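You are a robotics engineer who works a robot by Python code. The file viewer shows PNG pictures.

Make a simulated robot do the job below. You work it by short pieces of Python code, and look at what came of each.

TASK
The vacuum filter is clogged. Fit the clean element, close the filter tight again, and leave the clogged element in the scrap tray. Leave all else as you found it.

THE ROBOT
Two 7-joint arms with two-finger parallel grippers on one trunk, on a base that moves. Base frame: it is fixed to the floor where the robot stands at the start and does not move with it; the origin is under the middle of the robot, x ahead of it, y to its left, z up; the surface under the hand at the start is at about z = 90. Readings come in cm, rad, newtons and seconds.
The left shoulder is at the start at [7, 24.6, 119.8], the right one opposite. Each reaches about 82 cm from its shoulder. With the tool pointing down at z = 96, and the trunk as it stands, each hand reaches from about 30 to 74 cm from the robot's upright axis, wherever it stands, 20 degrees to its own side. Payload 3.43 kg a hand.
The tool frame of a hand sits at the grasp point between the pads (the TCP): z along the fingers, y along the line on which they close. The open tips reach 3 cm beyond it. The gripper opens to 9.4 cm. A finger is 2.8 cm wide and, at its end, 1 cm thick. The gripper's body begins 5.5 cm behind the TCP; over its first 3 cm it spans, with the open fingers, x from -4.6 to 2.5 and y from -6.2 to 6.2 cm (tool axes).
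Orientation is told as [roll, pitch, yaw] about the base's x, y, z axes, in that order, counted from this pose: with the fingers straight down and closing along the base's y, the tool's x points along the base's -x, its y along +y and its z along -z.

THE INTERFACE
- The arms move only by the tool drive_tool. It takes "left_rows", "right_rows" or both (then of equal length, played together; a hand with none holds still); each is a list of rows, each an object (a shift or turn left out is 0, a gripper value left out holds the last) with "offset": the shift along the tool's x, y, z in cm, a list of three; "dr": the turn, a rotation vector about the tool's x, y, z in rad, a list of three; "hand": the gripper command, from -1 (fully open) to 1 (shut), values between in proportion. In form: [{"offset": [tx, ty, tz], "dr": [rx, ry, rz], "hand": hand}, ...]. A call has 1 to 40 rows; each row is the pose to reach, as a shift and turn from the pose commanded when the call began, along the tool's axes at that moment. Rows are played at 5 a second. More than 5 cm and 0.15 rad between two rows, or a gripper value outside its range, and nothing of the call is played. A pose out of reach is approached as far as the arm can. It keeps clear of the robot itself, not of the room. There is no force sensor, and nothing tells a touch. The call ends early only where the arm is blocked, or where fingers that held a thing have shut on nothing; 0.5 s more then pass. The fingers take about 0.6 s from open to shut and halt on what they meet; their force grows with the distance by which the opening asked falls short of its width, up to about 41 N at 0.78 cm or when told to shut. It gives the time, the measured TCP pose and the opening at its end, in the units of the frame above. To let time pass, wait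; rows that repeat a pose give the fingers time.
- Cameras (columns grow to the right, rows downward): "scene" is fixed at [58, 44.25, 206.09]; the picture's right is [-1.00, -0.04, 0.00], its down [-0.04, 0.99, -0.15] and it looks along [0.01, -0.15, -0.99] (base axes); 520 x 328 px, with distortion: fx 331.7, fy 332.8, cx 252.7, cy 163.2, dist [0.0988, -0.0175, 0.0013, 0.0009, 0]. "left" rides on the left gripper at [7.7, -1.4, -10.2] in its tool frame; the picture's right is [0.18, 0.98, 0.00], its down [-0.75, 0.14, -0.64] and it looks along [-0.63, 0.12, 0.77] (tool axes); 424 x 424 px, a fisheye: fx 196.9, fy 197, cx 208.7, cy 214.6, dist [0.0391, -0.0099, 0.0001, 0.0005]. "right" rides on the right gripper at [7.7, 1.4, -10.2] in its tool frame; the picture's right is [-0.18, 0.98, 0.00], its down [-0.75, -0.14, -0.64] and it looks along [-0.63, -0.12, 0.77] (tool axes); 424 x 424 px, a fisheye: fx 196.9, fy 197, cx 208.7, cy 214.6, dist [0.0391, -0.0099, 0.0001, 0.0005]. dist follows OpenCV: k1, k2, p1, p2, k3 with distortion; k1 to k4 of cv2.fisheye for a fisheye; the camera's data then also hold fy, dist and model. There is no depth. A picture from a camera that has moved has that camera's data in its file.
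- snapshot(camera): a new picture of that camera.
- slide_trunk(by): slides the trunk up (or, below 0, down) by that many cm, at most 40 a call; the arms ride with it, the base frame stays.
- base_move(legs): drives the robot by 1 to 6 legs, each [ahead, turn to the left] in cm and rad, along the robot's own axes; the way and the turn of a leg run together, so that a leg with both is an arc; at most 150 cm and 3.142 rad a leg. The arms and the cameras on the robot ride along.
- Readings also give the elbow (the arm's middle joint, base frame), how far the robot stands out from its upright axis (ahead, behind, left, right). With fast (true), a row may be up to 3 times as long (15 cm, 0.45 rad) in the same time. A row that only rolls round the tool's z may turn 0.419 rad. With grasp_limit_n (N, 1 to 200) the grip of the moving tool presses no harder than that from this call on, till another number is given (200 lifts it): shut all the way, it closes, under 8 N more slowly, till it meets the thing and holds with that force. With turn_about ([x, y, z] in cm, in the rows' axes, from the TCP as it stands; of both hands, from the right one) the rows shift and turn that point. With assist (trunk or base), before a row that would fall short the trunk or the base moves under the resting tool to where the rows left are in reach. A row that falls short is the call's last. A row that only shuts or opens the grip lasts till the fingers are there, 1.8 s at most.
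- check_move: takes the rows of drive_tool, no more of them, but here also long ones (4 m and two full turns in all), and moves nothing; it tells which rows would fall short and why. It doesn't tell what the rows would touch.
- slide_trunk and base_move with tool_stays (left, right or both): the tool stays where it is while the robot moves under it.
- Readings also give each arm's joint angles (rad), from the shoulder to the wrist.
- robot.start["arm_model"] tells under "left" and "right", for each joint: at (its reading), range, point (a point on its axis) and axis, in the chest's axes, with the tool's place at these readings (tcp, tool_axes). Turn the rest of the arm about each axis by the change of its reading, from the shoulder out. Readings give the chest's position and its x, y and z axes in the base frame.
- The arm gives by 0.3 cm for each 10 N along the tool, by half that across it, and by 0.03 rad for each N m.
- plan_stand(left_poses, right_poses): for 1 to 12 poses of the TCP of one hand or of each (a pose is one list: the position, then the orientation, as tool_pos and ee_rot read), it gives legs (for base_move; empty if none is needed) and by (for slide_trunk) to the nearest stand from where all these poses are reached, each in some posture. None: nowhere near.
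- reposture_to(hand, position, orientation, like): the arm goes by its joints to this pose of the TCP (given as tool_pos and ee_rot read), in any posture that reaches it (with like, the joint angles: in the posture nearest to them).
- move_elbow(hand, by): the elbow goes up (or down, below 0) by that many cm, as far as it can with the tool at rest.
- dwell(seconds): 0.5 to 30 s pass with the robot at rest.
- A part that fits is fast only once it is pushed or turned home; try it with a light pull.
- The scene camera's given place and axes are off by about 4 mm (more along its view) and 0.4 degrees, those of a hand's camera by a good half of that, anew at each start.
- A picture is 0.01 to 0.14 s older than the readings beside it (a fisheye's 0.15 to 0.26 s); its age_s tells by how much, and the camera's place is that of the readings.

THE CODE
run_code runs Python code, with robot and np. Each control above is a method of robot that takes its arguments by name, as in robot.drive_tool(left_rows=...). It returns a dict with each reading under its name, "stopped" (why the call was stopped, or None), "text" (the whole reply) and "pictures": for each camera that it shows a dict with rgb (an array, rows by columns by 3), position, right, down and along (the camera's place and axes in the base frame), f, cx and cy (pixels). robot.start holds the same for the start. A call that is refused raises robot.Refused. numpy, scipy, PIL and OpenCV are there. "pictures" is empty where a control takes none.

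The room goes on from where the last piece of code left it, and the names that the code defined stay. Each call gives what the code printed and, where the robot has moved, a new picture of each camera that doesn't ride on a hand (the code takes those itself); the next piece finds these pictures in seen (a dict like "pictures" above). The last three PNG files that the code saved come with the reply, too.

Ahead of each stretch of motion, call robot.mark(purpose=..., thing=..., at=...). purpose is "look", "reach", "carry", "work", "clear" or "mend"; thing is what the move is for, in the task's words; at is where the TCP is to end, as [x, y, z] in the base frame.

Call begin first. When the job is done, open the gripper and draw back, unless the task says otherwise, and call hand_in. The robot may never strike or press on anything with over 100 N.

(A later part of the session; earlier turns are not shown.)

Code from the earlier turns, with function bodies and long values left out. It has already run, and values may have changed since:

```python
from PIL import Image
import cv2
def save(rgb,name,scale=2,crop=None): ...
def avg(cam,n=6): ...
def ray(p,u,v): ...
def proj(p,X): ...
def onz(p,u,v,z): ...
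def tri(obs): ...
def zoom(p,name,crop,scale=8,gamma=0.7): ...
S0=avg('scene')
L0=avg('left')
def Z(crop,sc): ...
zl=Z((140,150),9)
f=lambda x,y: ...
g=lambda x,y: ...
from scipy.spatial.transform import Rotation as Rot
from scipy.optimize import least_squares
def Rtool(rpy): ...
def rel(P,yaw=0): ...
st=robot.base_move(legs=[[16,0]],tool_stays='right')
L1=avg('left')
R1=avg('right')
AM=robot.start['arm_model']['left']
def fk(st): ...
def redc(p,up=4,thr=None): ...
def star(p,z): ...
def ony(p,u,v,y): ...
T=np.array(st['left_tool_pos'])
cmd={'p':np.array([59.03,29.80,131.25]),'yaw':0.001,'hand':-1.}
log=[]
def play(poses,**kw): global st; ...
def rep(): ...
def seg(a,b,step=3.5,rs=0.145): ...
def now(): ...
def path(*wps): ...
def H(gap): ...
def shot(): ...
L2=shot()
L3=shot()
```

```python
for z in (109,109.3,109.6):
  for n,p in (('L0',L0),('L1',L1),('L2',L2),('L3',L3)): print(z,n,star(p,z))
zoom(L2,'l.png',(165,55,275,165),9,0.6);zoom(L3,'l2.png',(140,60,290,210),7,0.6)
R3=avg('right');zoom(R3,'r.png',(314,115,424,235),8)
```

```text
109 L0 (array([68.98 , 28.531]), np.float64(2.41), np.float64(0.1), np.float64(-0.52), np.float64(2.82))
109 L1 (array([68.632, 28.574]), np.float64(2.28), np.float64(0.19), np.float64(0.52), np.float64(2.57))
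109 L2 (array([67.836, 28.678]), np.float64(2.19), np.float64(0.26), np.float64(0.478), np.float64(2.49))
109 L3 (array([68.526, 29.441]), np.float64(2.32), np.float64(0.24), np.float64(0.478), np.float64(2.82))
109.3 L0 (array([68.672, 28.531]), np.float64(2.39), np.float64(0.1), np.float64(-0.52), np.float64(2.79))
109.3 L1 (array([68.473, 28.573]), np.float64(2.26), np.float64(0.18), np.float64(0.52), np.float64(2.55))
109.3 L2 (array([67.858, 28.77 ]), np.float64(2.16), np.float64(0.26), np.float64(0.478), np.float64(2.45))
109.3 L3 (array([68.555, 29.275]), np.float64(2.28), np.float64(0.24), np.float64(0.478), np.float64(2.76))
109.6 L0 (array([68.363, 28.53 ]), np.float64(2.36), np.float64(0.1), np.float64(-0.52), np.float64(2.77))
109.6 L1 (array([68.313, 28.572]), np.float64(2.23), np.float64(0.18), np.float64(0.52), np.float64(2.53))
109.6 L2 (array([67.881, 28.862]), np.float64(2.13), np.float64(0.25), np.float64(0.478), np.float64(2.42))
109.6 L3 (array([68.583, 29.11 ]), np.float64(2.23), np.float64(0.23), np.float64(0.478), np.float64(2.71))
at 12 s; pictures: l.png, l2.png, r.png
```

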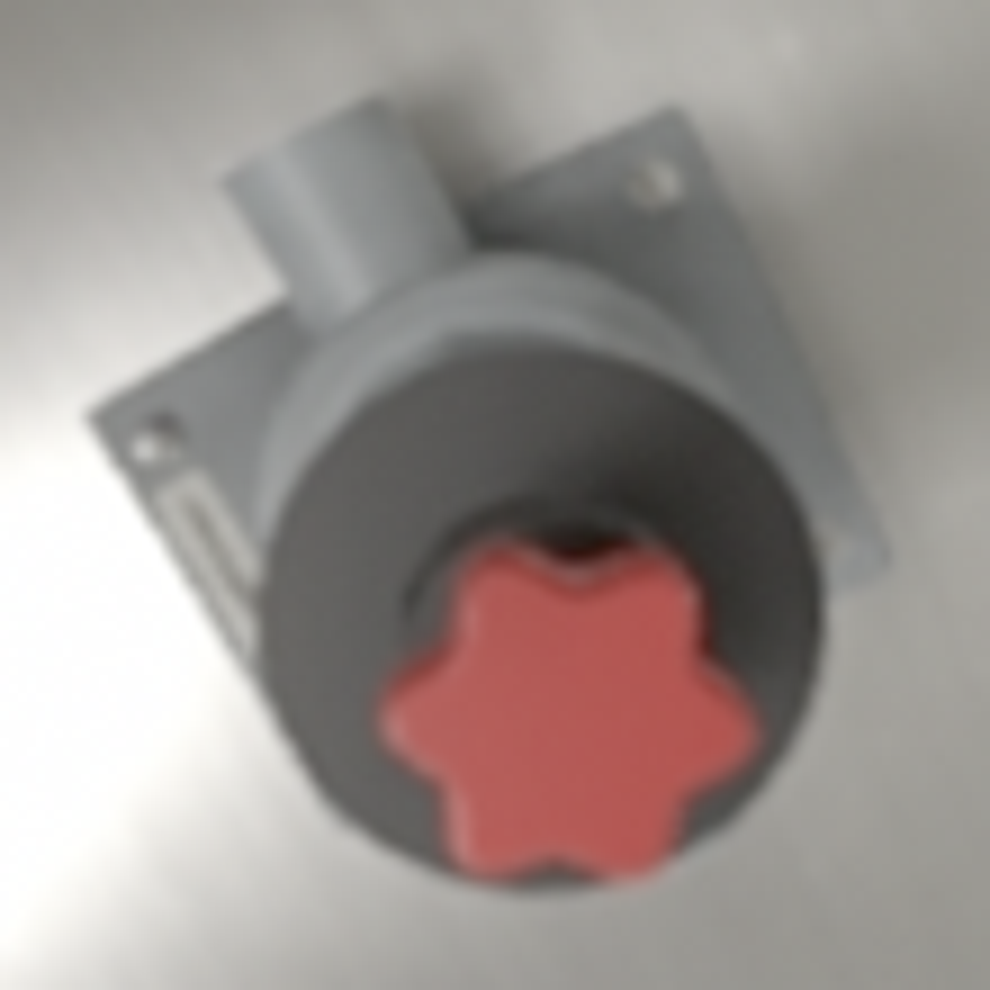

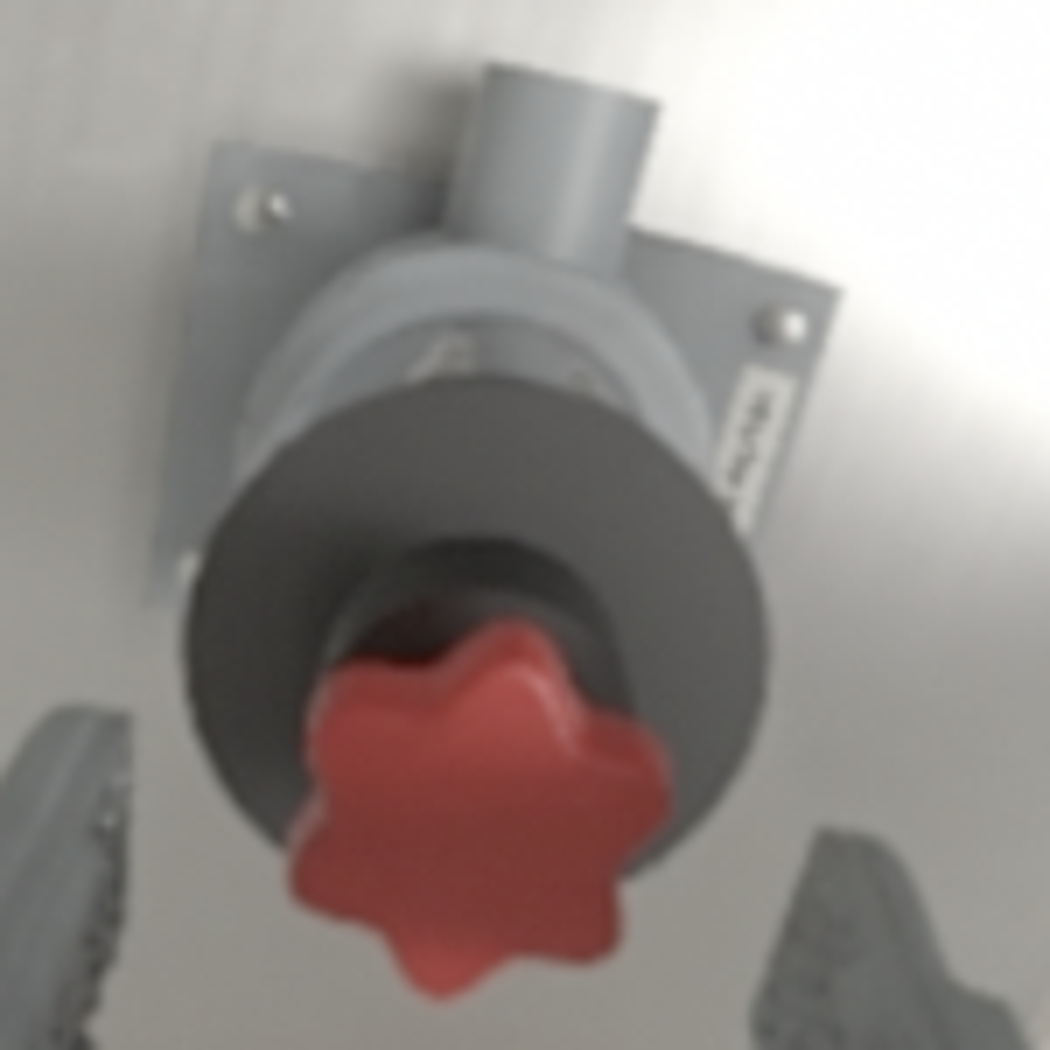

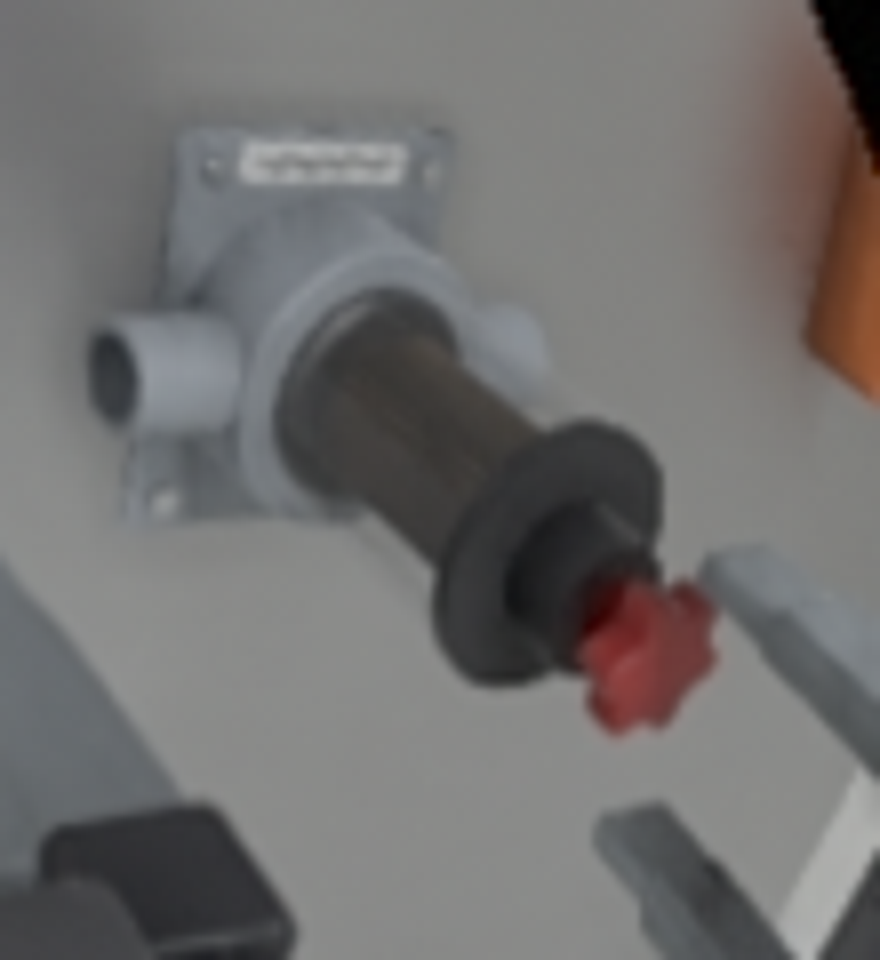

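```python
from scipy.ndimage import map_coordinates, gaussian_filter
def corr(p,x,dp=np.zeros(6)):
    q=dict(p);C=np.stack([p['right'],p['down'],p['along']],1)
    C2=Rot.from_rotvec(dp[3:]).as_matrix()@C@Rot.from_rotvec(x[3:6]).as_matrix()
    q['position']=np.array(p['position'])+C@x[:3]+dp[:3];q['right'],q['down'],q['along']=C2.T;return q
def circ(c,r,n=72,a0=0,a1=2*np.pi):
    t=np.linspace(a0,a1,n,endpoint=False);return np.array(c)+r*np.stack([np.cos(t),np.sin(t),0*t],1)
def edges(p,c,r,sign=1,w=3,n=72,minstep=4,nored=True):
    G=np.sqrt(np.clip(p['rgb'].mean(2),0,255))*16;P=proj(p,circ(c,r,n));P2=proj(p,circ(c,r*1.02,n));out=[]
    red=p['rgb'][...,0]-p['rgb'][...,1]
    for a,b in zip(P,P2):
        d=(b-a)/np.linalg.norm(b-a);s=np.arange(-w,w+.01,.1);Q=a+s[:,None]*d
        if nored and map_coordinates(red,[Q[:,1],Q[:,0]],order=1).max()>20: continue
        v=map_coordinates(G,[Q[:,1],Q[:,0]],order=3);gr=sign*np.gradient(v,s);i=gr.argmax()
        if gr[i]>minstep and 1<i<len(s)-2: out.append(Q[i])
    return np.array(out)
def fitc(p,E,z):
    P=np.array([onz(p,u,v,z)[:2] for u,v in E])
    s=least_squares(lambda k:np.hypot(*(P-k[:2]).T)-k[2],[*P.mean(0),3],loss='soft_l1',f_scale=.03);return s.x,np.median(abs(s.fun)),len(P)
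views=[L0,L1,L2,L3];obs=[]
z1=Z((130,110),7);z2=Z((165,55),9);z3=Z((140,60),7)
for i,p in enumerate(views):
    c=star(p,109.6)[0];obs.append((i,'knob',proj(p,[*c,109.6])[0]))
    k=[*c,4.1]
    for it in range(3):
        E=edges(p,[k[0],k[1],105],k[2],w=4 if it==0 else 2.5);k,e,n=fitc(p,E,105)
    print(i,k,e,n);obs.append((i,'cover',proj(p,[k[0],k[1],105])[0]))
obs+=[(0,'b1',zl(330,175)),(0,'b2',zl(617,220)),(1,'b2',z1(630,78)),(2,'b2',z2(157,440)),(3,'b1',z3(781,327)),
      (0,'c1',zl(305,120)),(3,'c1',z3(842,290)),(0,'c2',zl(660,178)),(1,'c2',z1(672,55)),(2,'c2',z2(85,415))]
# tool-frame camera for finger tips
def toolcam(p,stt):
    R=Rtool(stt['left_ee_rot']);q=dict(p);q['position']=np.array([7.7,-1.4,-10.2])
    for k in('right','down','along'): q[k]=R.T@p[k]
    return q
TC=toolcam(L0,robot.start);print({k:TC[k] for k in('right','down','along')})
for p,s_ in((L0,robot.start),(L2,L2['st']),(L3,L3['st'])): print(Rtool(s_['left_ee_rot']).T@(p['position']-fk(s_)))
zf=Z((50,130),4)
tips=[(zf(381,121),1,-4.7),(zf(381,236),-1,-4.7),(zf(876,206),1,4.7),(zf(835,305),-1,4.7),(z3(132,713),1,-3.65),(z3(818,829),1,3.65),(z3(752,1018),-1,3.65)]
names=['b1','b2','c1','c2']
def res(x):
    r=list(x[:3]/.25)+list(x[3:6]/.0045)
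    dps=x[6:30].reshape(4,6);r+=list((dps/np.array([.06]*3+[.0012]*3)).ravel())
    pts={'knob':x[30:33],'cover':np.array([x[30],x[31],x[33]])}
    for j,n in enumerate(names): pts[n]=x[34+3*j:37+3*j]
    for i,n,uv in obs: r+=list((proj(corr(views[i],x,dps[i]),pts[n])[0]-uv)/(.3 if n in('knob','cover') else .7))
    for uv,sx,y in tips: r+=list((proj(corr(TC,x),[sx*x[46],y+np.sign(y)*x[48],x[47]])[0]-uv)/1.)
    r+=[(x[47]-3)/.2,x[48]/.1]
    return np.array(r)
x0=np.r_[np.zeros(30),68.3,28.8,109.6,105,62,24.3,90.7,62.2,33.5,90.7,61.1,23.1,90.5,61.4,34.9,90.5,1.15,3,0]
sol=least_squares(res,x0);X=sol.x;sd=np.sqrt(np.diag(np.linalg.inv(sol.jac.T@sol.jac)))
print(sol.cost,X[:6],sd[:6]);print(X[30:34],sd[30:34]);print(X[34:46].reshape(4,3),X[46:])
CAL=X[:6].copy()
L3c=corr(L3,CAL,X[24:30])
def onaxis(p,u,v,ax):
    o,d=ray(p,u,v);t=((np.array(ax)-o[:2])@d[:2])/(d[:2]@d[:2]);return o+t*d
print('top centre',onaxis(L3c,*z3(474,838),X[30:32]))
```

```text
0 [68.257 28.573  4.314] 0.051092403655848884 57
1 [68.215 28.553  4.317] 0.04393431520681901 51
2 [67.888 28.98   4.341] 0.01625484690106349 56
3 [68.596 29.073  4.367] 0.02205396886152755 54
{'right': array([0.185, 0.983, 0.001]), 'down': array([-0.753,  0.142, -0.643]), 'along': array([-0.632,  0.118,  0.766])}
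[  7.722  -1.265 -10.227]
[  7.794  -1.582 -10.269]
[  7.553  -1.585 -10.209]
7.980358573782575 [ 0.166 -0.123 -0.113 -0.002  0.005  0.001] [0.052 0.111 0.167 0.003 0.002 0.003]
[ 68.255  28.9   109.602 104.858] [0.048 0.048 0.204 0.241]
[[61.971 24.459 91.18 ]
 [62.259 33.678 90.608]
 [60.584 23.315 90.298]
 [61.094 35.016 89.7  ]] [1.305 3.004 0.126]
top centre [ 68.28   28.905 109.927]
at 12 s; pictures: none, as the robot has not moved
```

```python
AX=X[30:32].copy()
def overlay(p,name,crop,sc,circs,gamma=0.55,pts=()):
    a=(np.clip(p['rgb']/255.,0,1)**gamma*255).astype(np.uint8)
    im=np.array(Image.fromarray(a).crop(crop).resize(((crop[2]-crop[0])*sc,(crop[3]-crop[1])*sc),Image.BICUBIC))
    cols=[(0,255,0),(0,255,255),(255,255,0),(255,0,255),(80,120,255),(255,255,255),(255,128,0)]
    for j,(c,r_) in enumerate(circs):
        for u,v in proj(p,circ(c,r_,48)): cv2.circle(im,(int((u+.5-crop[0])*sc),int((v+.5-crop[1])*sc)),1,cols[j%7],-1)
    for P in pts:
        u,v=proj(p,P)[0];cv2.drawMarker(im,(int((u+.5-crop[0])*sc),int((v+.5-crop[1])*sc)),(255,255,255),cv2.MARKER_CROSS,10)
    Image.fromarray(im).save(name)
cs=[([*AX,105],4.3),([*AX,105.1],2.0),([*AX,107.7],2.0),([*AX,107.7],1.1),([*AX,110],2.4),([*AX,95],5.0)]
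overlay(L3c,'l.png',(140,60,290,210),7,cs,0.45)
overlay(R3,'r.png',(314,115,424,235),8,cs,0.45)
overlay(corr(L0,CAL),'l2.png',(140,150,240,250),9,cs,0.45)
```

```text
at 12 s; pictures: l.png, r.png, l2.png
```

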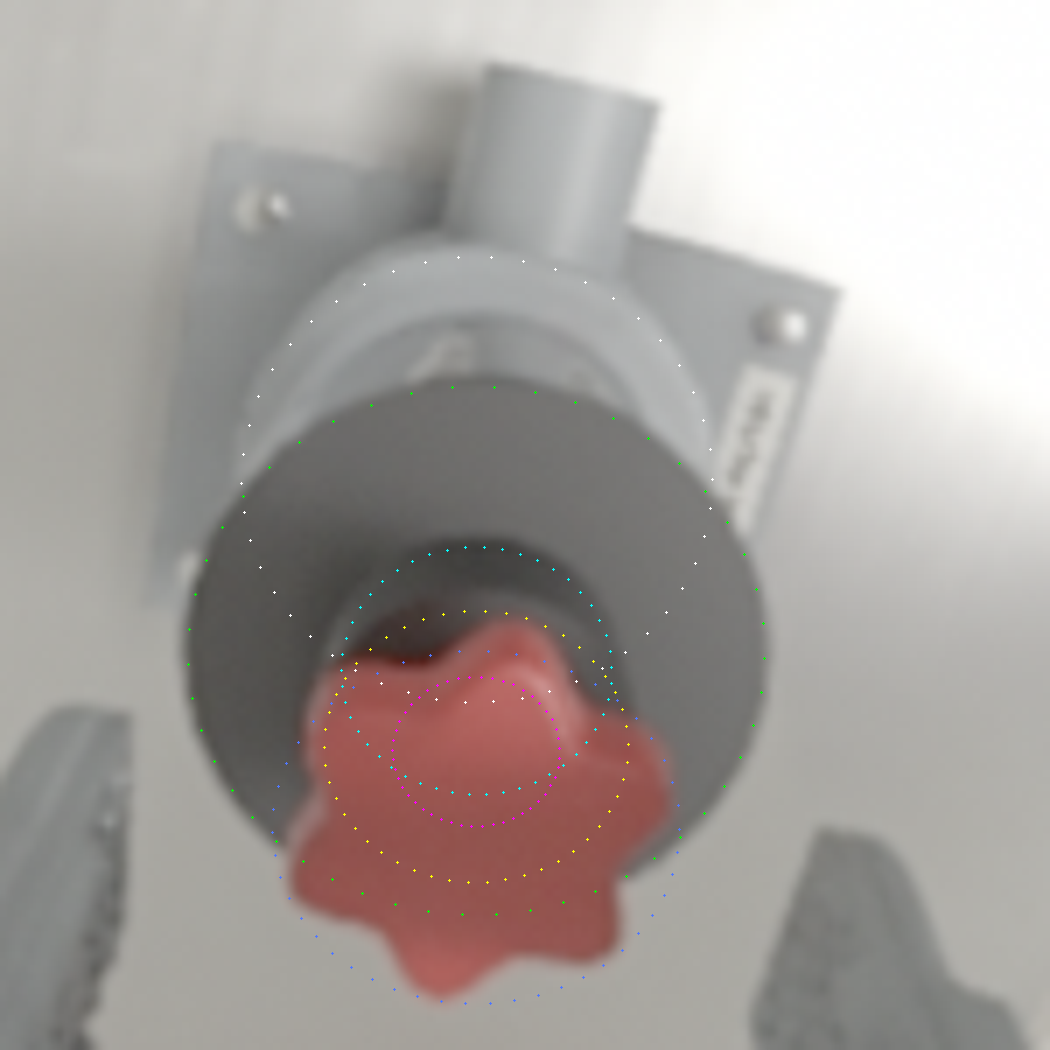

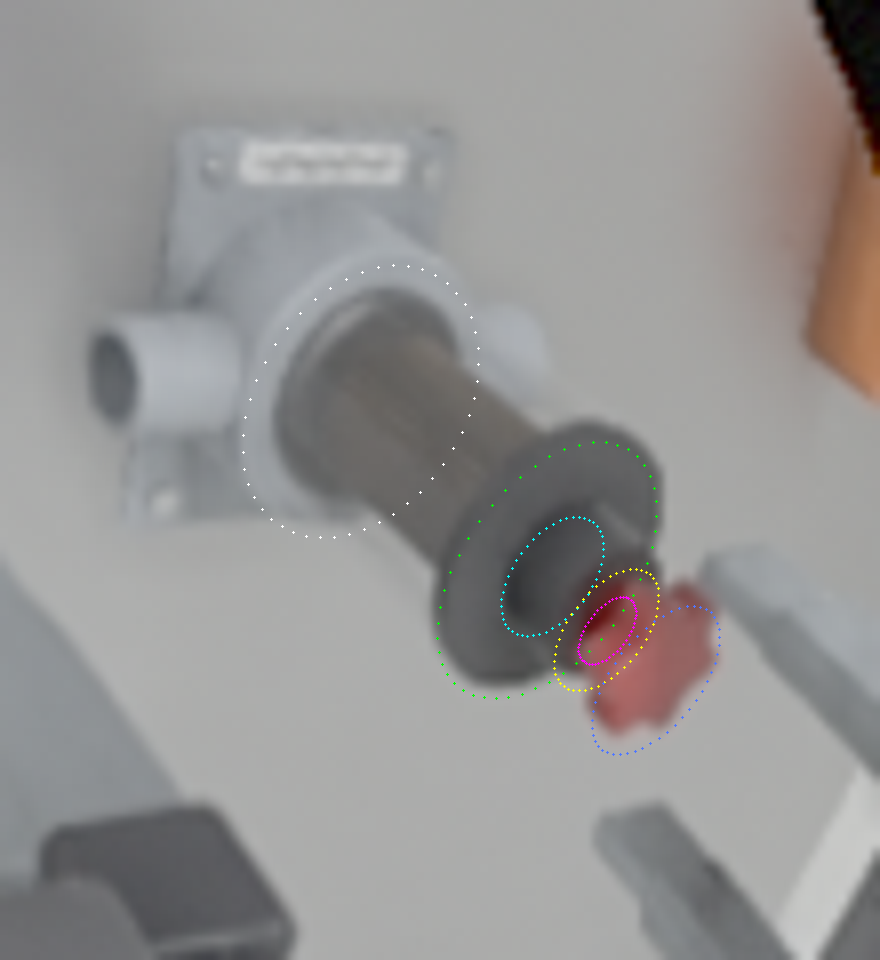

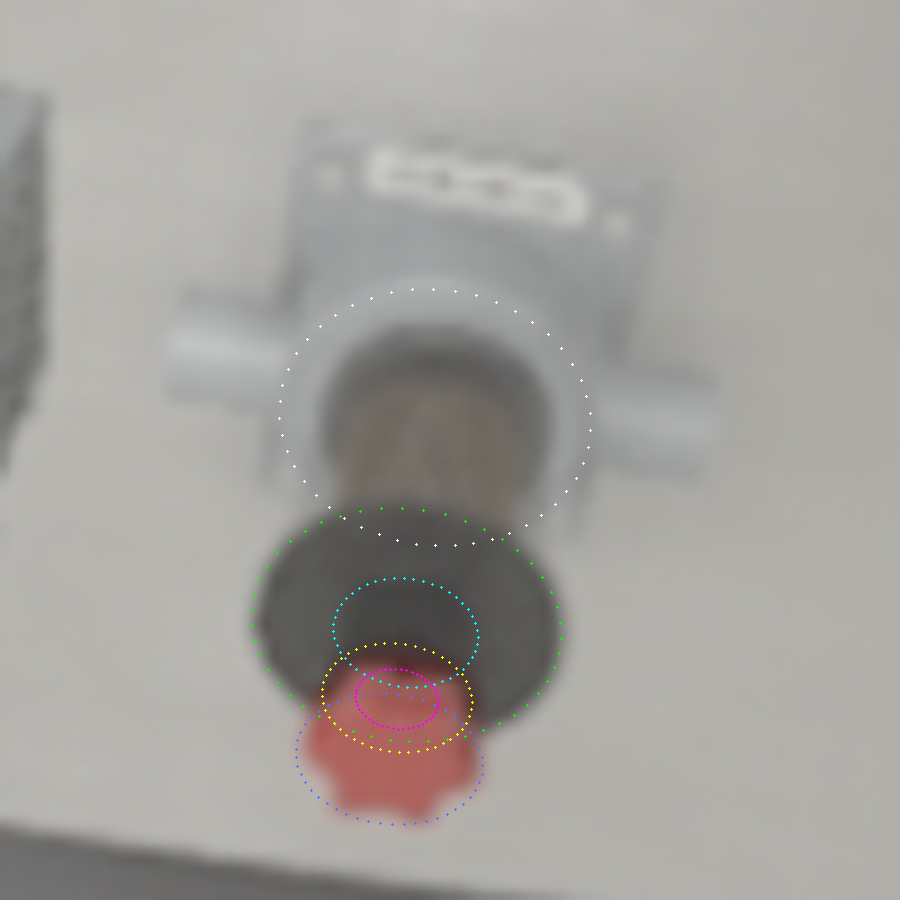

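```python
CX,CY=68.21,28.91
robot.mark(purpose='reach',thing='red knob of the vacuum filter',at=[CX,CY,111.25])
play(path(dict(p=[CX,CY,111.25],yaw=-5.805,hand=H(6.2)),dict(hand=1)))
print(st['text'])
K0=shot();zoom(K0,'l.png',(110,90,310,270),5,0.6)
zoom(avg('right'),'r.png',(314,115,424,235),8)
```

```text
t 14.4 cmd [ 68.21  28.91 111.25] -5.805 | d [ 0.06 -0.03 -0.05] fk d [ 0.035 -0.057 -0.135] rot [-0.001, -0.002] dyaw -0.003 gap 4.16 q7 -2.621
t: 14.4
left_tool_pos: [68.27, 28.88, 111.2]
left_ee_rot: [-0.001, -0.002, 0.475]
left_finger_gap: 4.16
left_joint angles: [2.316, 0.876, 0.888, 1.653, 1.464, 1.775, -2.621]
left_elbow: [39.1, 45.38, 131.89]
right_tool_pos: [52.7, -7.76, 124.23]
right_ee_rot: [0.001, 0.0, 0.0]
right_finger_gap: 9.42
right_joint angles: [2.962, 0.339, 0.787, 1.892, 0.122, -1.648, 1.349]
right_elbow: [30.01, -32.28, 146.95]
left joints allow a turn about the tool's z of: [0.349, -5.585]
trunk travel left (down, up): [-77.8, 6.2]
robot x, y, heading: [15.75, 0.01, 0.002]
stands out: [57.2, 27.2, 53.3, 39.4]
chest position: [15.85, 0.01, 119.62]
chest axes: [[1.0, 0.0, -0.0001], [0.0, 1.0, 0.0], [0.0001, 0.0, 1.0]]
at 14 s; pictures: scene, l.png, r.png
```

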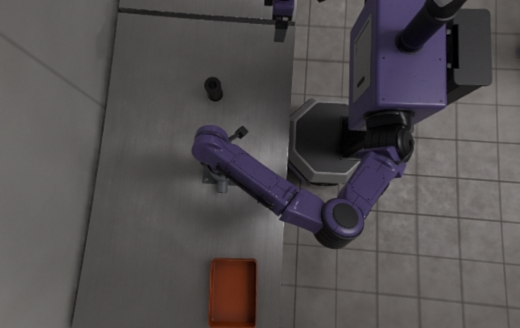

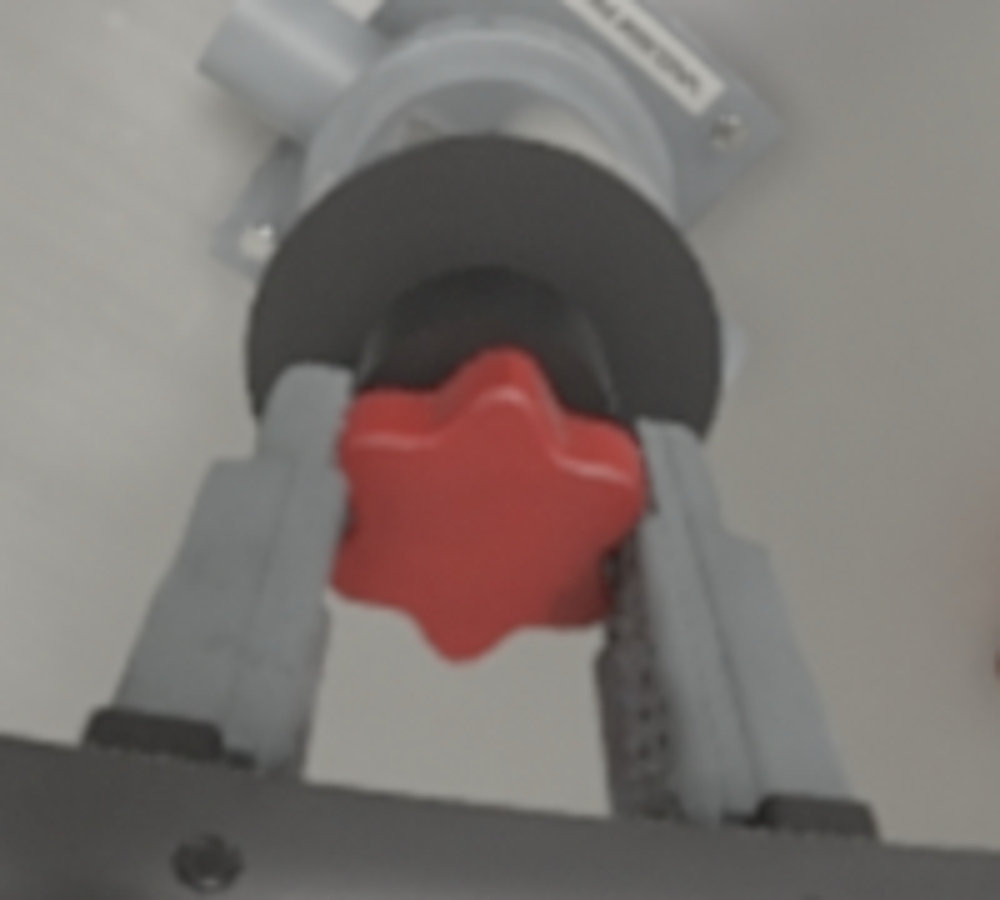

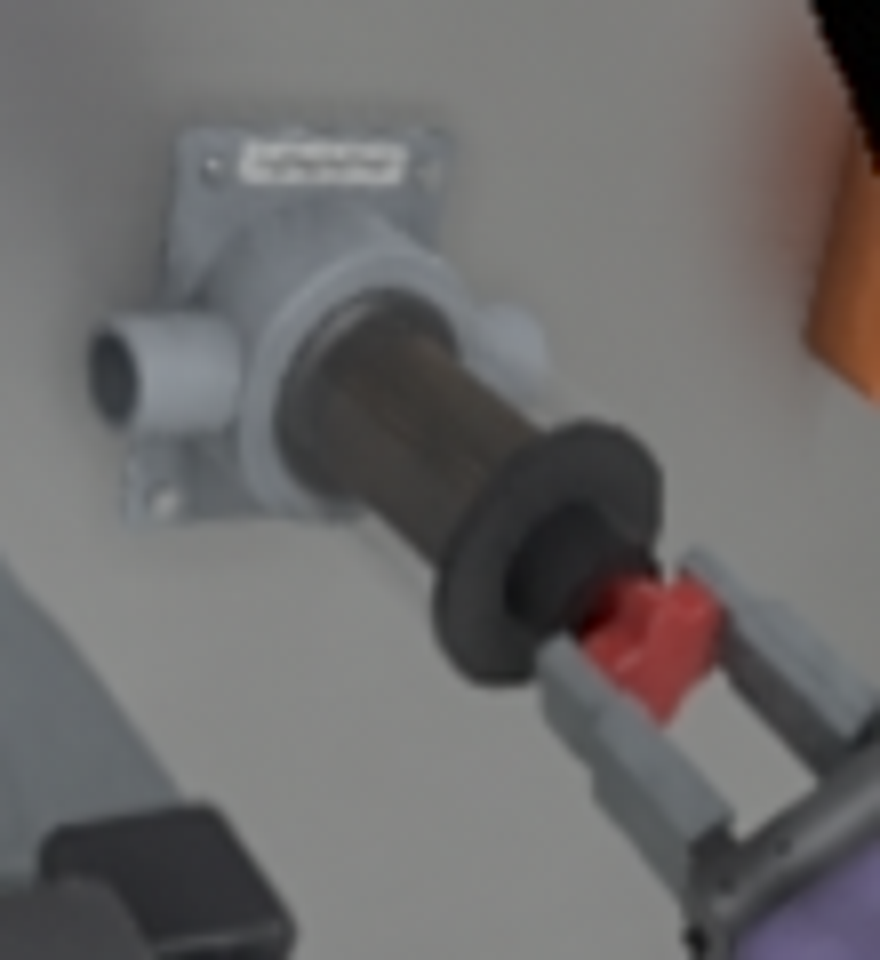

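```python
TCc=corr(TC,CAL)
def inhand_star(p,z=1.6):
    q=dict(TCc);q['rgb']=p['rgb'].copy();q['rgb'][:140]=0;q['rgb'][232:]=0;q['rgb'][:,:160]=0;q['rgb'][:,260:]=0;return star(q,z)
print(inhand_star(K0))
Y0=-5.805
robot.mark(purpose='work',thing='red knob of the vacuum filter (unscrew)',at=[CX,CY,111.25])
play(path(dict(yaw=Y0+0.3,rs=0.15),dict(yaw=Y0+1.047,rs=0.3)))
K1=shot();print(inhand_star(K1));zoom(K1,'l.png',(110,60,310,270),4,0.6)
```

```text
(array([0.099, 0.009]), np.float64(2.25), np.float64(0.18), np.float64(-0.044), np.float64(2.82))
t 16.1 cmd [ 68.21  28.91 111.25] -4.758 | d [ 0.    0.04 -0.06] fk d [-0.117  0.027 -0.228] rot [0.0, -0.002] dyaw 0.001 gap 4.16 q7 -1.573
(array([1.079, 0.017]), np.float64(1.61), np.float64(0.07), np.float64(0.439), np.float64(2.18))
at 16 s; pictures: scene, l.png
```

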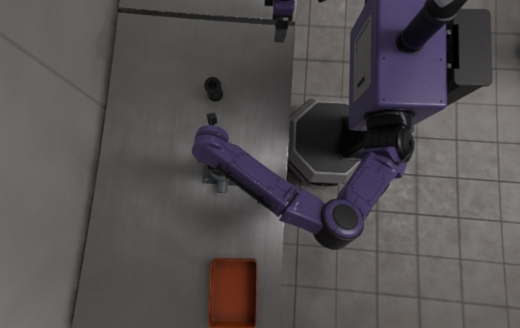

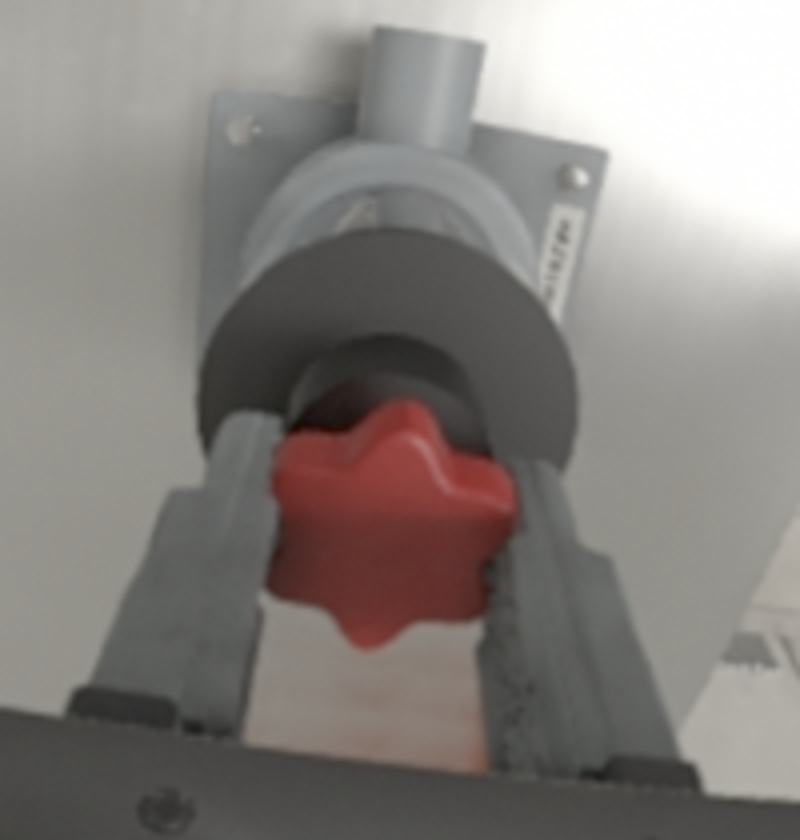

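```python
try:
    play(path(dict(p=[CX,CY,111.65],yaw=Y0+5.236,rs=0.35)))
except robot.Refused as e:
    print('refused',e)
    play(path(dict(yaw=Y0+5.236-0.28,rs=0.35),dict(p=[CX,CY,111.65],yaw=Y0+5.236)))
K2=shot();print(inhand_star(K2));zoom(K2,'l.png',(110,60,310,270),4,0.6)
zoom(avg('right'),'r.png',(314,115,424,235),8)
```

```text
t 19.1 cmd [ 68.21  28.91 111.65] -0.569 | d [ 0.06 -0.14 -0.36] fk d [ 0.074 -0.34  -0.313] rot [-0.003, -0.003] dyaw 0.0 gap 4.16 q7 2.59
(array([0.188, 0.215]), np.float64(2.15), np.float64(0.16), np.float64(-0.016), np.float64(2.78))
at 19 s; pictures: scene, l.png, r.png
```

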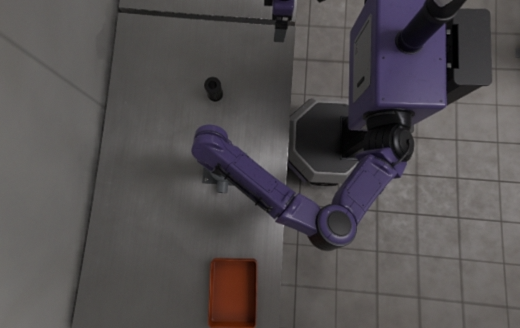

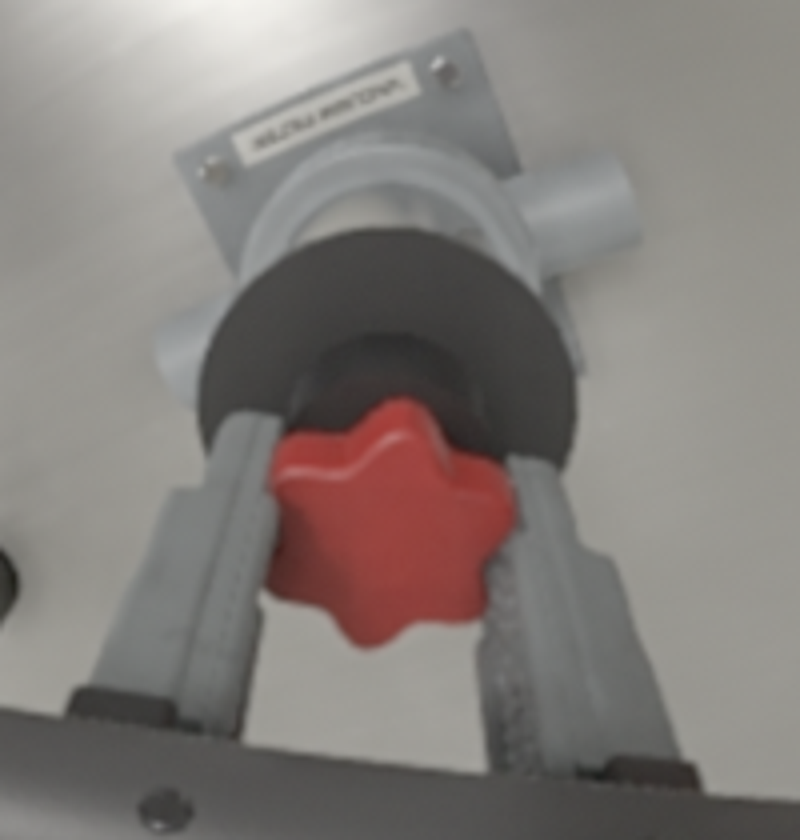

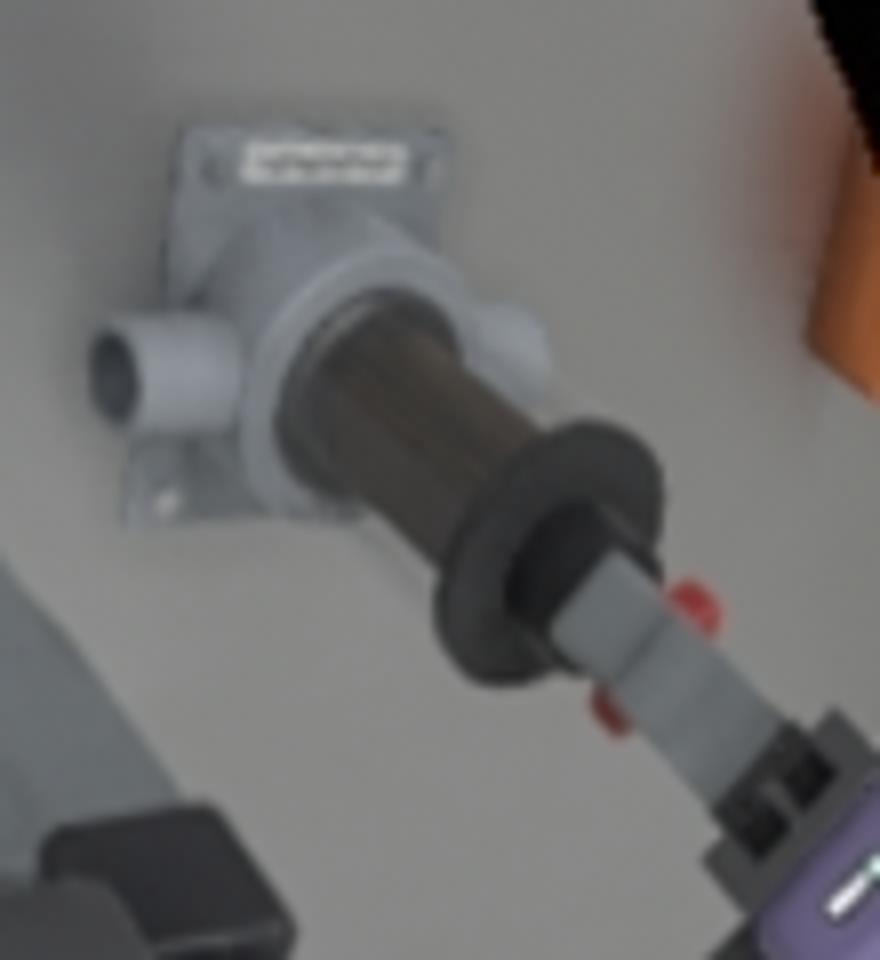

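```python
def coverpose(p,z=6.3):
    q=dict(TCc);q['rgb']=p['rgb']
    k=np.array([0,0,z])
    for it in range(2):
        E=edges(q,k,4.34,w=3 if it==0 else 2,n=120);E=E[E[:,1]<proj(q,k)[0,1]+2]
        def rr(k): return np.array([np.hypot(*(onz(q,u,v,k[2])[:2]-k[:2]))-4.36 for u,v in E])
        k=least_squares(rr,k,loss='soft_l1',f_scale=.03).x
    return k
print([coverpose(k) for k in (K0,K1,K2)])
robot.mark(purpose='work',thing='red knob of the vacuum filter (unscrew)',at=[CX,CY,111.75])
play(path(dict(p=[CX,CY,111.35],hand=H(6.2)),dict(),dict(yaw=Y0,rs=0.41),dict(hand=1)))
play(path(dict(p=[CX,CY,111.75],yaw=Y0+5.236,rs=0.35)))
K3=shot();print(coverpose(K3));zoom(K3,'l.png',(110,60,310,270),4,0.6)
print(st['text'])
```

```text
[array([0.171, 0.019, 6.188]), array([0.189, 0.029, 6.223]), array([0.167, 0.029, 6.274])]
t 23.5 cmd [ 68.21  28.91 111.35] -5.805 | d [ 0.07 -0.05  0.03] fk d [ 0.083 -0.179  0.04 ] rot [-0.002, -0.001] dyaw -0.004 gap 4.16 q7 -2.627
t 27.3 cmd [ 68.21  28.91 111.75] -0.569 | d [ 0.   -0.27 -0.37] fk d [-0.008 -0.183 -0.318] rot [-0.002, 0.0] dyaw 0.001 gap 4.16 q7 2.587
[0.182 0.026 6.398]
t: 27.3
left_tool_pos: [68.21, 28.64, 111.38]
left_ee_rot: [-0.002, 0.0, -0.568]
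left_finger_gap: 4.16
left_joint angles: [2.157, 0.939, 1.115, 1.651, 1.286, 1.92, 2.587]
left_elbow: [39.67, 46.08, 129.02]
right_tool_pos: [52.76, -7.98, 124.19]
right_ee_rot: [0.001, 0.0, 0.0]
right_finger_gap: 9.42
right_joint angles: [2.964, 0.339, 0.789, 1.89, 0.124, -1.649, 1.349]
right_elbow: [30.11, -32.56, 146.95]
left joints allow a turn about the tool's z of: [5.585, -0.349]
trunk travel left (down, up): [-77.8, 6.2]
robot x, y, heading: [15.75, 0.01, 0.002]
stands out: [57.4, 27.2, 53.9, 39.5]
chest position: [15.87, -0.07, 119.64]
chest axes: [[1.0, -0.0001, -0.0007], [0.0001, 1.0, 0.0005], [0.0007, -0.0005, 1.0]]
at 27 s; pictures: scene, l.png
```

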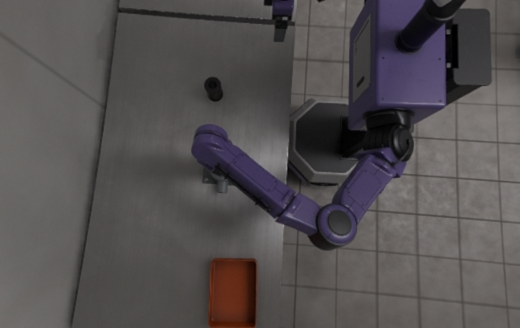

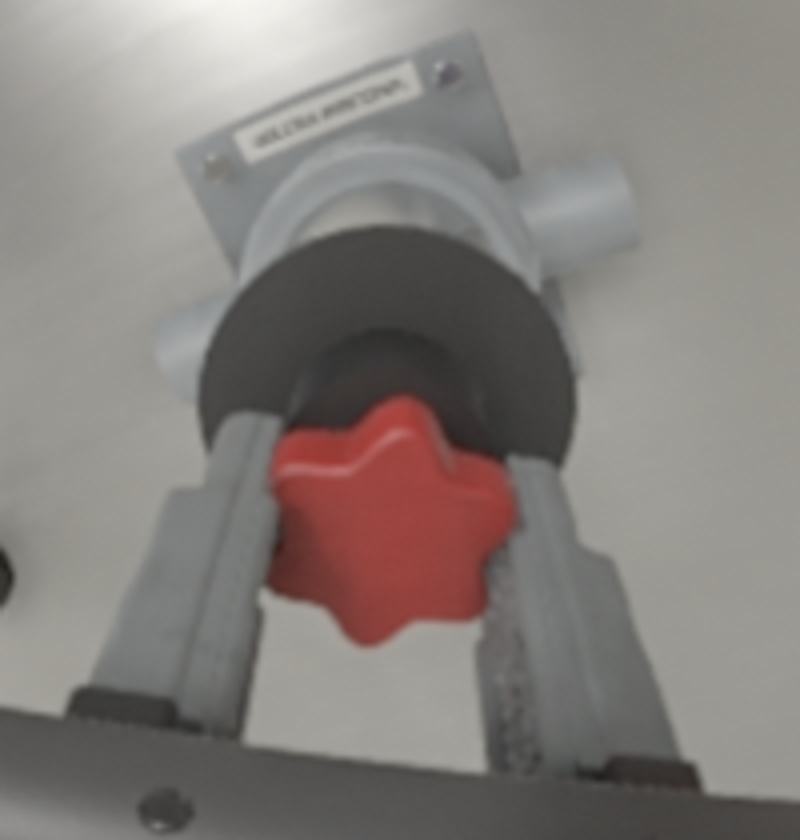

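```python
def dz(): return (st['left_tool_pos'][2]+fk(st)[2])/2-cmd['p'][2]
nstroke=2
def unstroke():
    global nstroke
    z=111.25+0.085*nstroke
    robot.mark(purpose='work',thing='red knob of the vacuum filter (unscrew)',at=[CX,CY,z+0.4])
    play(path(dict(p=[CX,CY,z],hand=H(6.2)),dict(),dict(yaw=Y0,rs=0.41),dict(hand=1),dict(p=[CX,CY,z+0.4],yaw=Y0+5.236,rs=0.35)))
    nstroke+=1
unstroke()
K4=shot();print(nstroke,dz(),coverpose(K4));zoom(K4,'l.png',(110,60,310,270),4,0.6)
zoom(avg('right'),'r.png',(314,115,424,235),8)
```

```text
t 34.7 cmd [ 68.21  28.91 111.82] -0.569 | d [-0.02 -0.17 -0.31] fk d [ 0.062 -0.092 -0.263] rot [-0.004, -0.002] dyaw 0.002 gap 4.16 q7 2.592
3 -0.28634295457685255 [0.192 0.035 6.494]
at 35 s; pictures: scene, l.png, r.png
```

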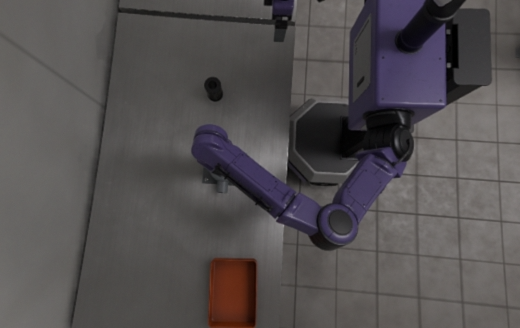

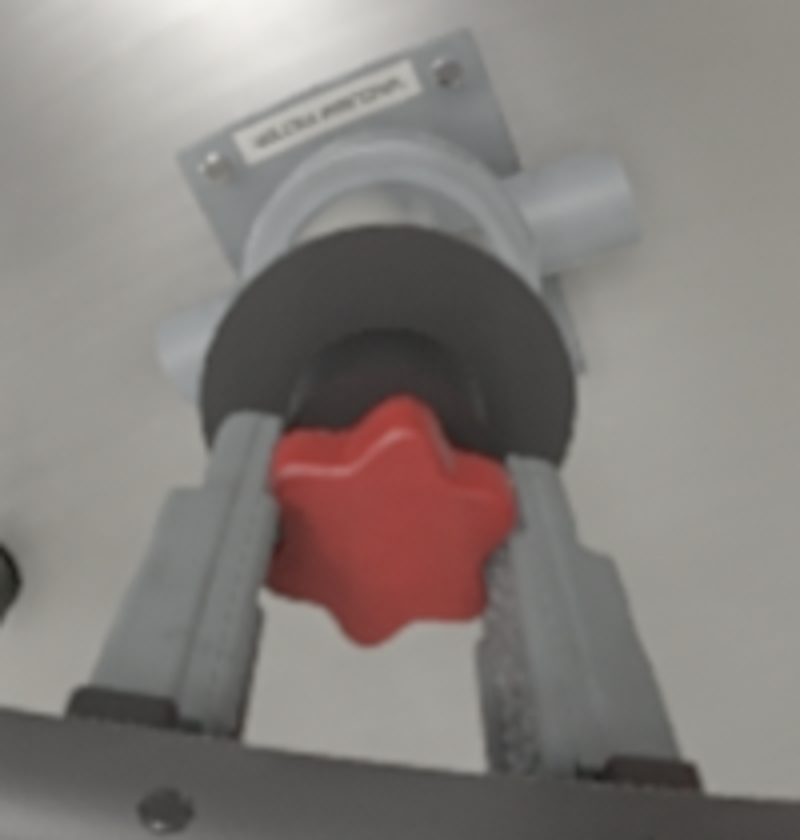

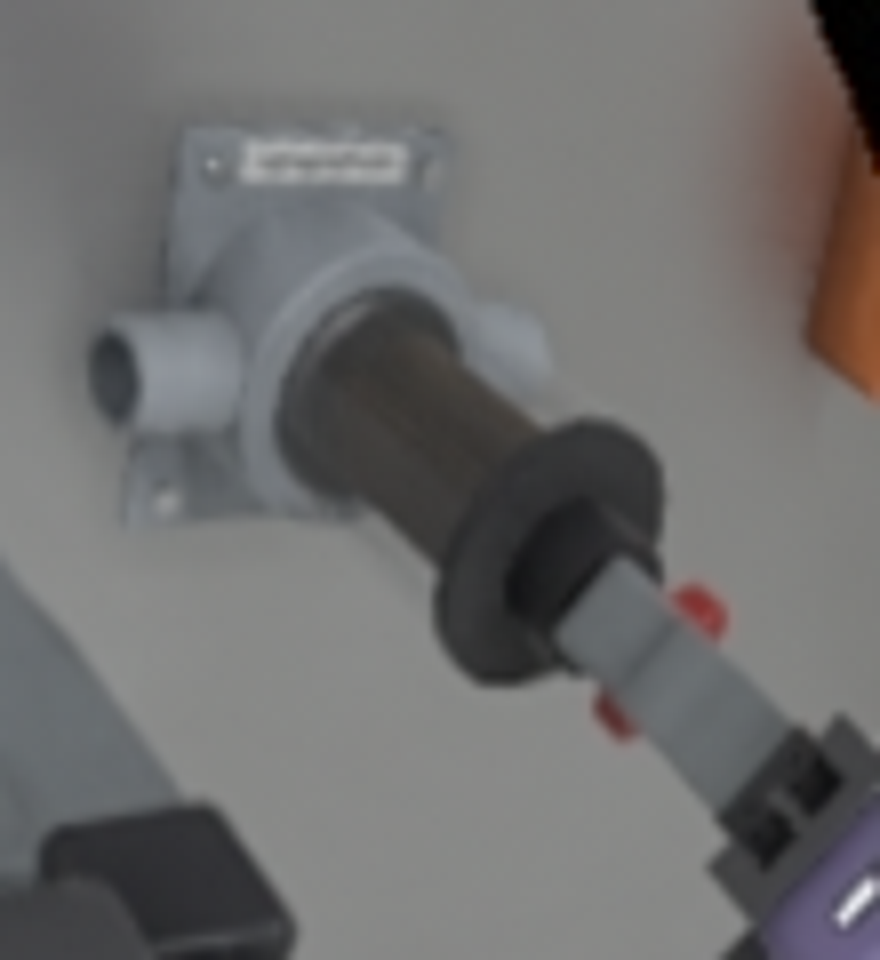

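```python
def unstroke():
    global nstroke
    z=111.25+0.104*nstroke
    robot.mark(purpose='work',thing='red knob of the vacuum filter (unscrew)',at=[CX,CY,z+0.4])
    play(path(dict(p=[CX,CY,z],hand=H(6.2)),dict(),dict(yaw=Y0,rs=0.41),dict(hand=1),dict(p=[CX,CY,z+0.4],yaw=Y0+5.236,rs=0.35)))
    nstroke+=1
unstroke()
K5=shot();print(nstroke,dz(),coverpose(K5),'free would be',6.188+cmd['p'][2]-111.25);zoom(K5,'l.png',(110,60,310,270),4,0.6)
```

```text
t 42.1 cmd [ 68.21   28.91  111.962] -0.569 | d [ 0.17  -0.19  -0.272] fk d [ 0.107 -0.056 -0.249] rot [-0.003, -0.003] dyaw -0.002 gap 4.16 q7 2.588
4 -0.2607198240409758 [0.236 0.033 6.697] free would be 6.900000000000006
at 42 s; pictures: scene, l.png
```

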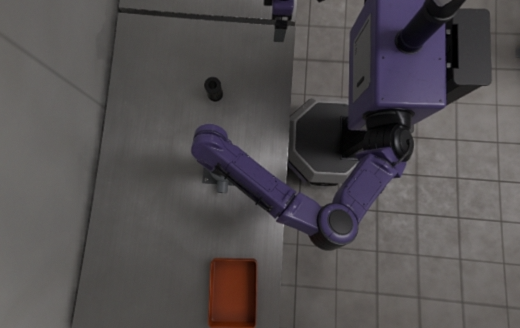

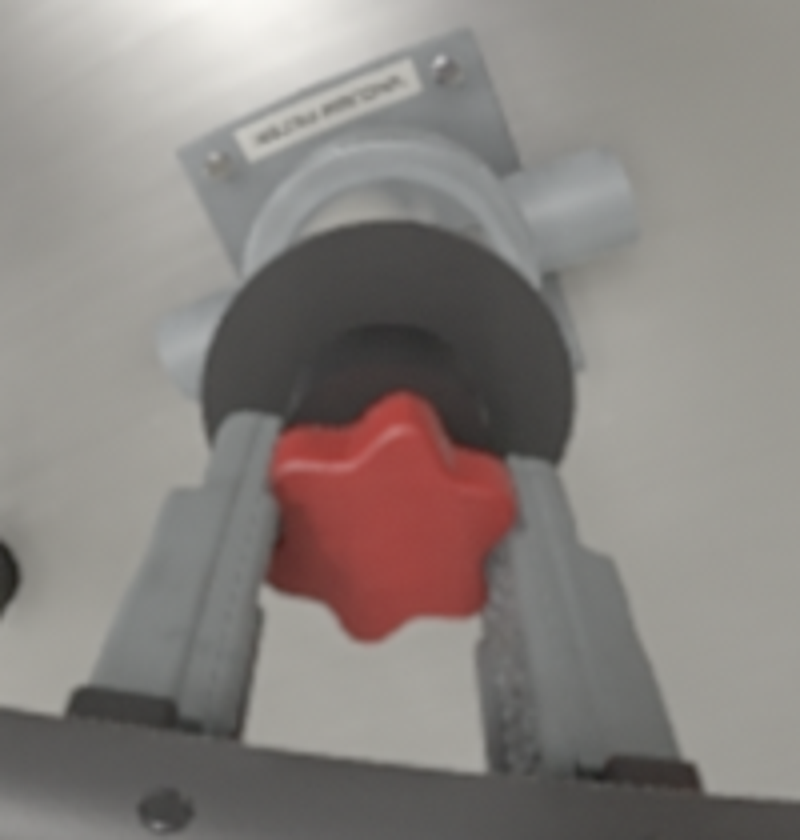

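```python
def knobmask(p):
    a=p['rgb'][150:232,165:250].astype(np.float32)
    a=cv2.resize(a,None,fx=6,fy=6,interpolation=cv2.INTER_CUBIC)
    m=(a[...,0]-a[...,1])/(a[...,0]+a[...,1]+1)
    cs,_=cv2.findContours((m>0.27).astype(np.uint8),cv2.RETR_EXTERNAL,cv2.CHAIN_APPROX_NONE)
    c=max(cs,key=cv2.contourArea)[:,0];return (c+.5)/6-.5+[165,150]
def knobpose(p):
    c=knobmask(p);P=np.array([onz(TCc,u,v,1.6)[:2] for u,v in c]);M=cv2.moments(P.astype(np.float32))
    return np.array([M['m10']/M['m00'],M['m01']/M['m00'],np.sqrt(M['m00']/np.pi),c[:,1].min(),c[:,1].max()])
for k in (K0,K1,K2,K3,K4,K5):
    kp=knobpose(k);cp=coverpose(k)
    # assume knob on the cover axis
    zk=onaxis(TCc,*proj(TCc,[kp[0],kp[1],1.6])[0],cp[:2])[2]
    print(kp,cp,round(cp[2]-zk,3))
R5=avg('right');zoom(R5,'r.png',(314,115,424,235),8)
```

```text
[  0.113   0.086   2.378 157.917 221.75 ] [0.171 0.019 6.188] 4.693
[  0.135   0.081   2.36  158.75  221.917] [0.189 0.029 6.223] 4.717
[  0.136   0.077   2.356 157.75  221.25 ] [0.167 0.029 6.274] 4.734
[  0.181   0.073   2.347 157.083 220.917] [0.182 0.026 6.398] 4.814
[  0.176   0.072   2.344 157.25  220.75 ] [0.192 0.035 6.494] 4.929
[  0.258   0.062   2.33  156.25  219.75 ] [0.236 0.033 6.697] 5.074
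at 42 s; pictures: r.png
```

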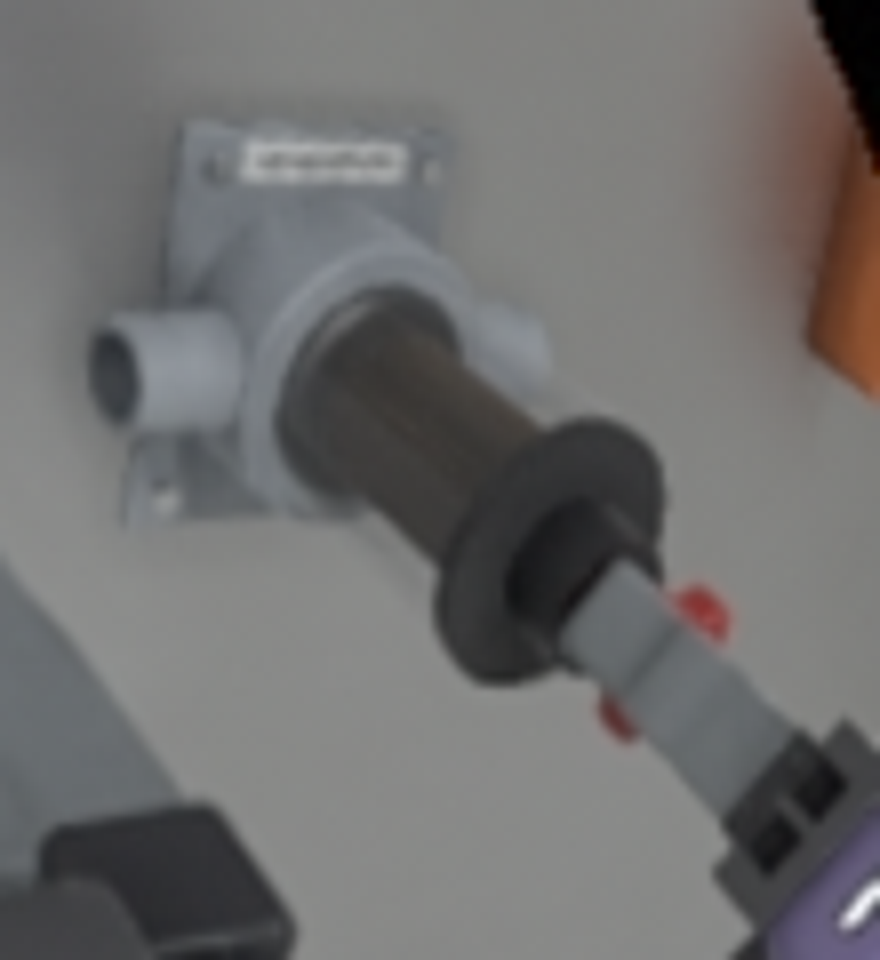

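```python
def unstroke():
    global nstroke
    z=111.2+0.085*nstroke
    robot.mark(purpose='work',thing='red knob of the vacuum filter (unscrew)',at=[CX,CY,z+0.6])
    play(path(dict(p=[CX,CY,z],hand=H(6.2)),dict(),dict(yaw=Y0,rs=0.41),dict(hand=1),dict(p=[CX,CY,z+0.6],yaw=Y0+5.236,rs=0.35)))
    nstroke+=1
def kreport(k):
    kp=knobpose(k);cp=coverpose(k,6.188+cmd['p'][2]-111.4)
    zk=onaxis(TCc,*proj(TCc,[kp[0],kp[1],1.6])[0],cp[:2])[2]
    print('dz',round(dz(),2),'knob',kp,'cover',cp,'rise',round(cp[2]-zk-4.693,3),'free would be',6.188+cmd['p'][2]-111.25)
unstroke()
K6=shot();kreport(K6);zoom(K6,'l.png',(110,60,310,270),4,0.6)
```

```text
t 49.5 cmd [ 68.21  28.91 112.14] -0.569 | d [ 0.07 -0.11 -0.09] fk d [ 0.169 -0.18  -0.085] rot [0.0, -0.003] dyaw 0.0 gap 4.16 q7 2.583
dz -0.09 knob [  0.191   0.08    2.352 157.083 220.75 ] cover [ 0.199 -0.011  7.067] rise 0.812 free would be 7.078000000000003
at 49 s; pictures: scene, l.png
```

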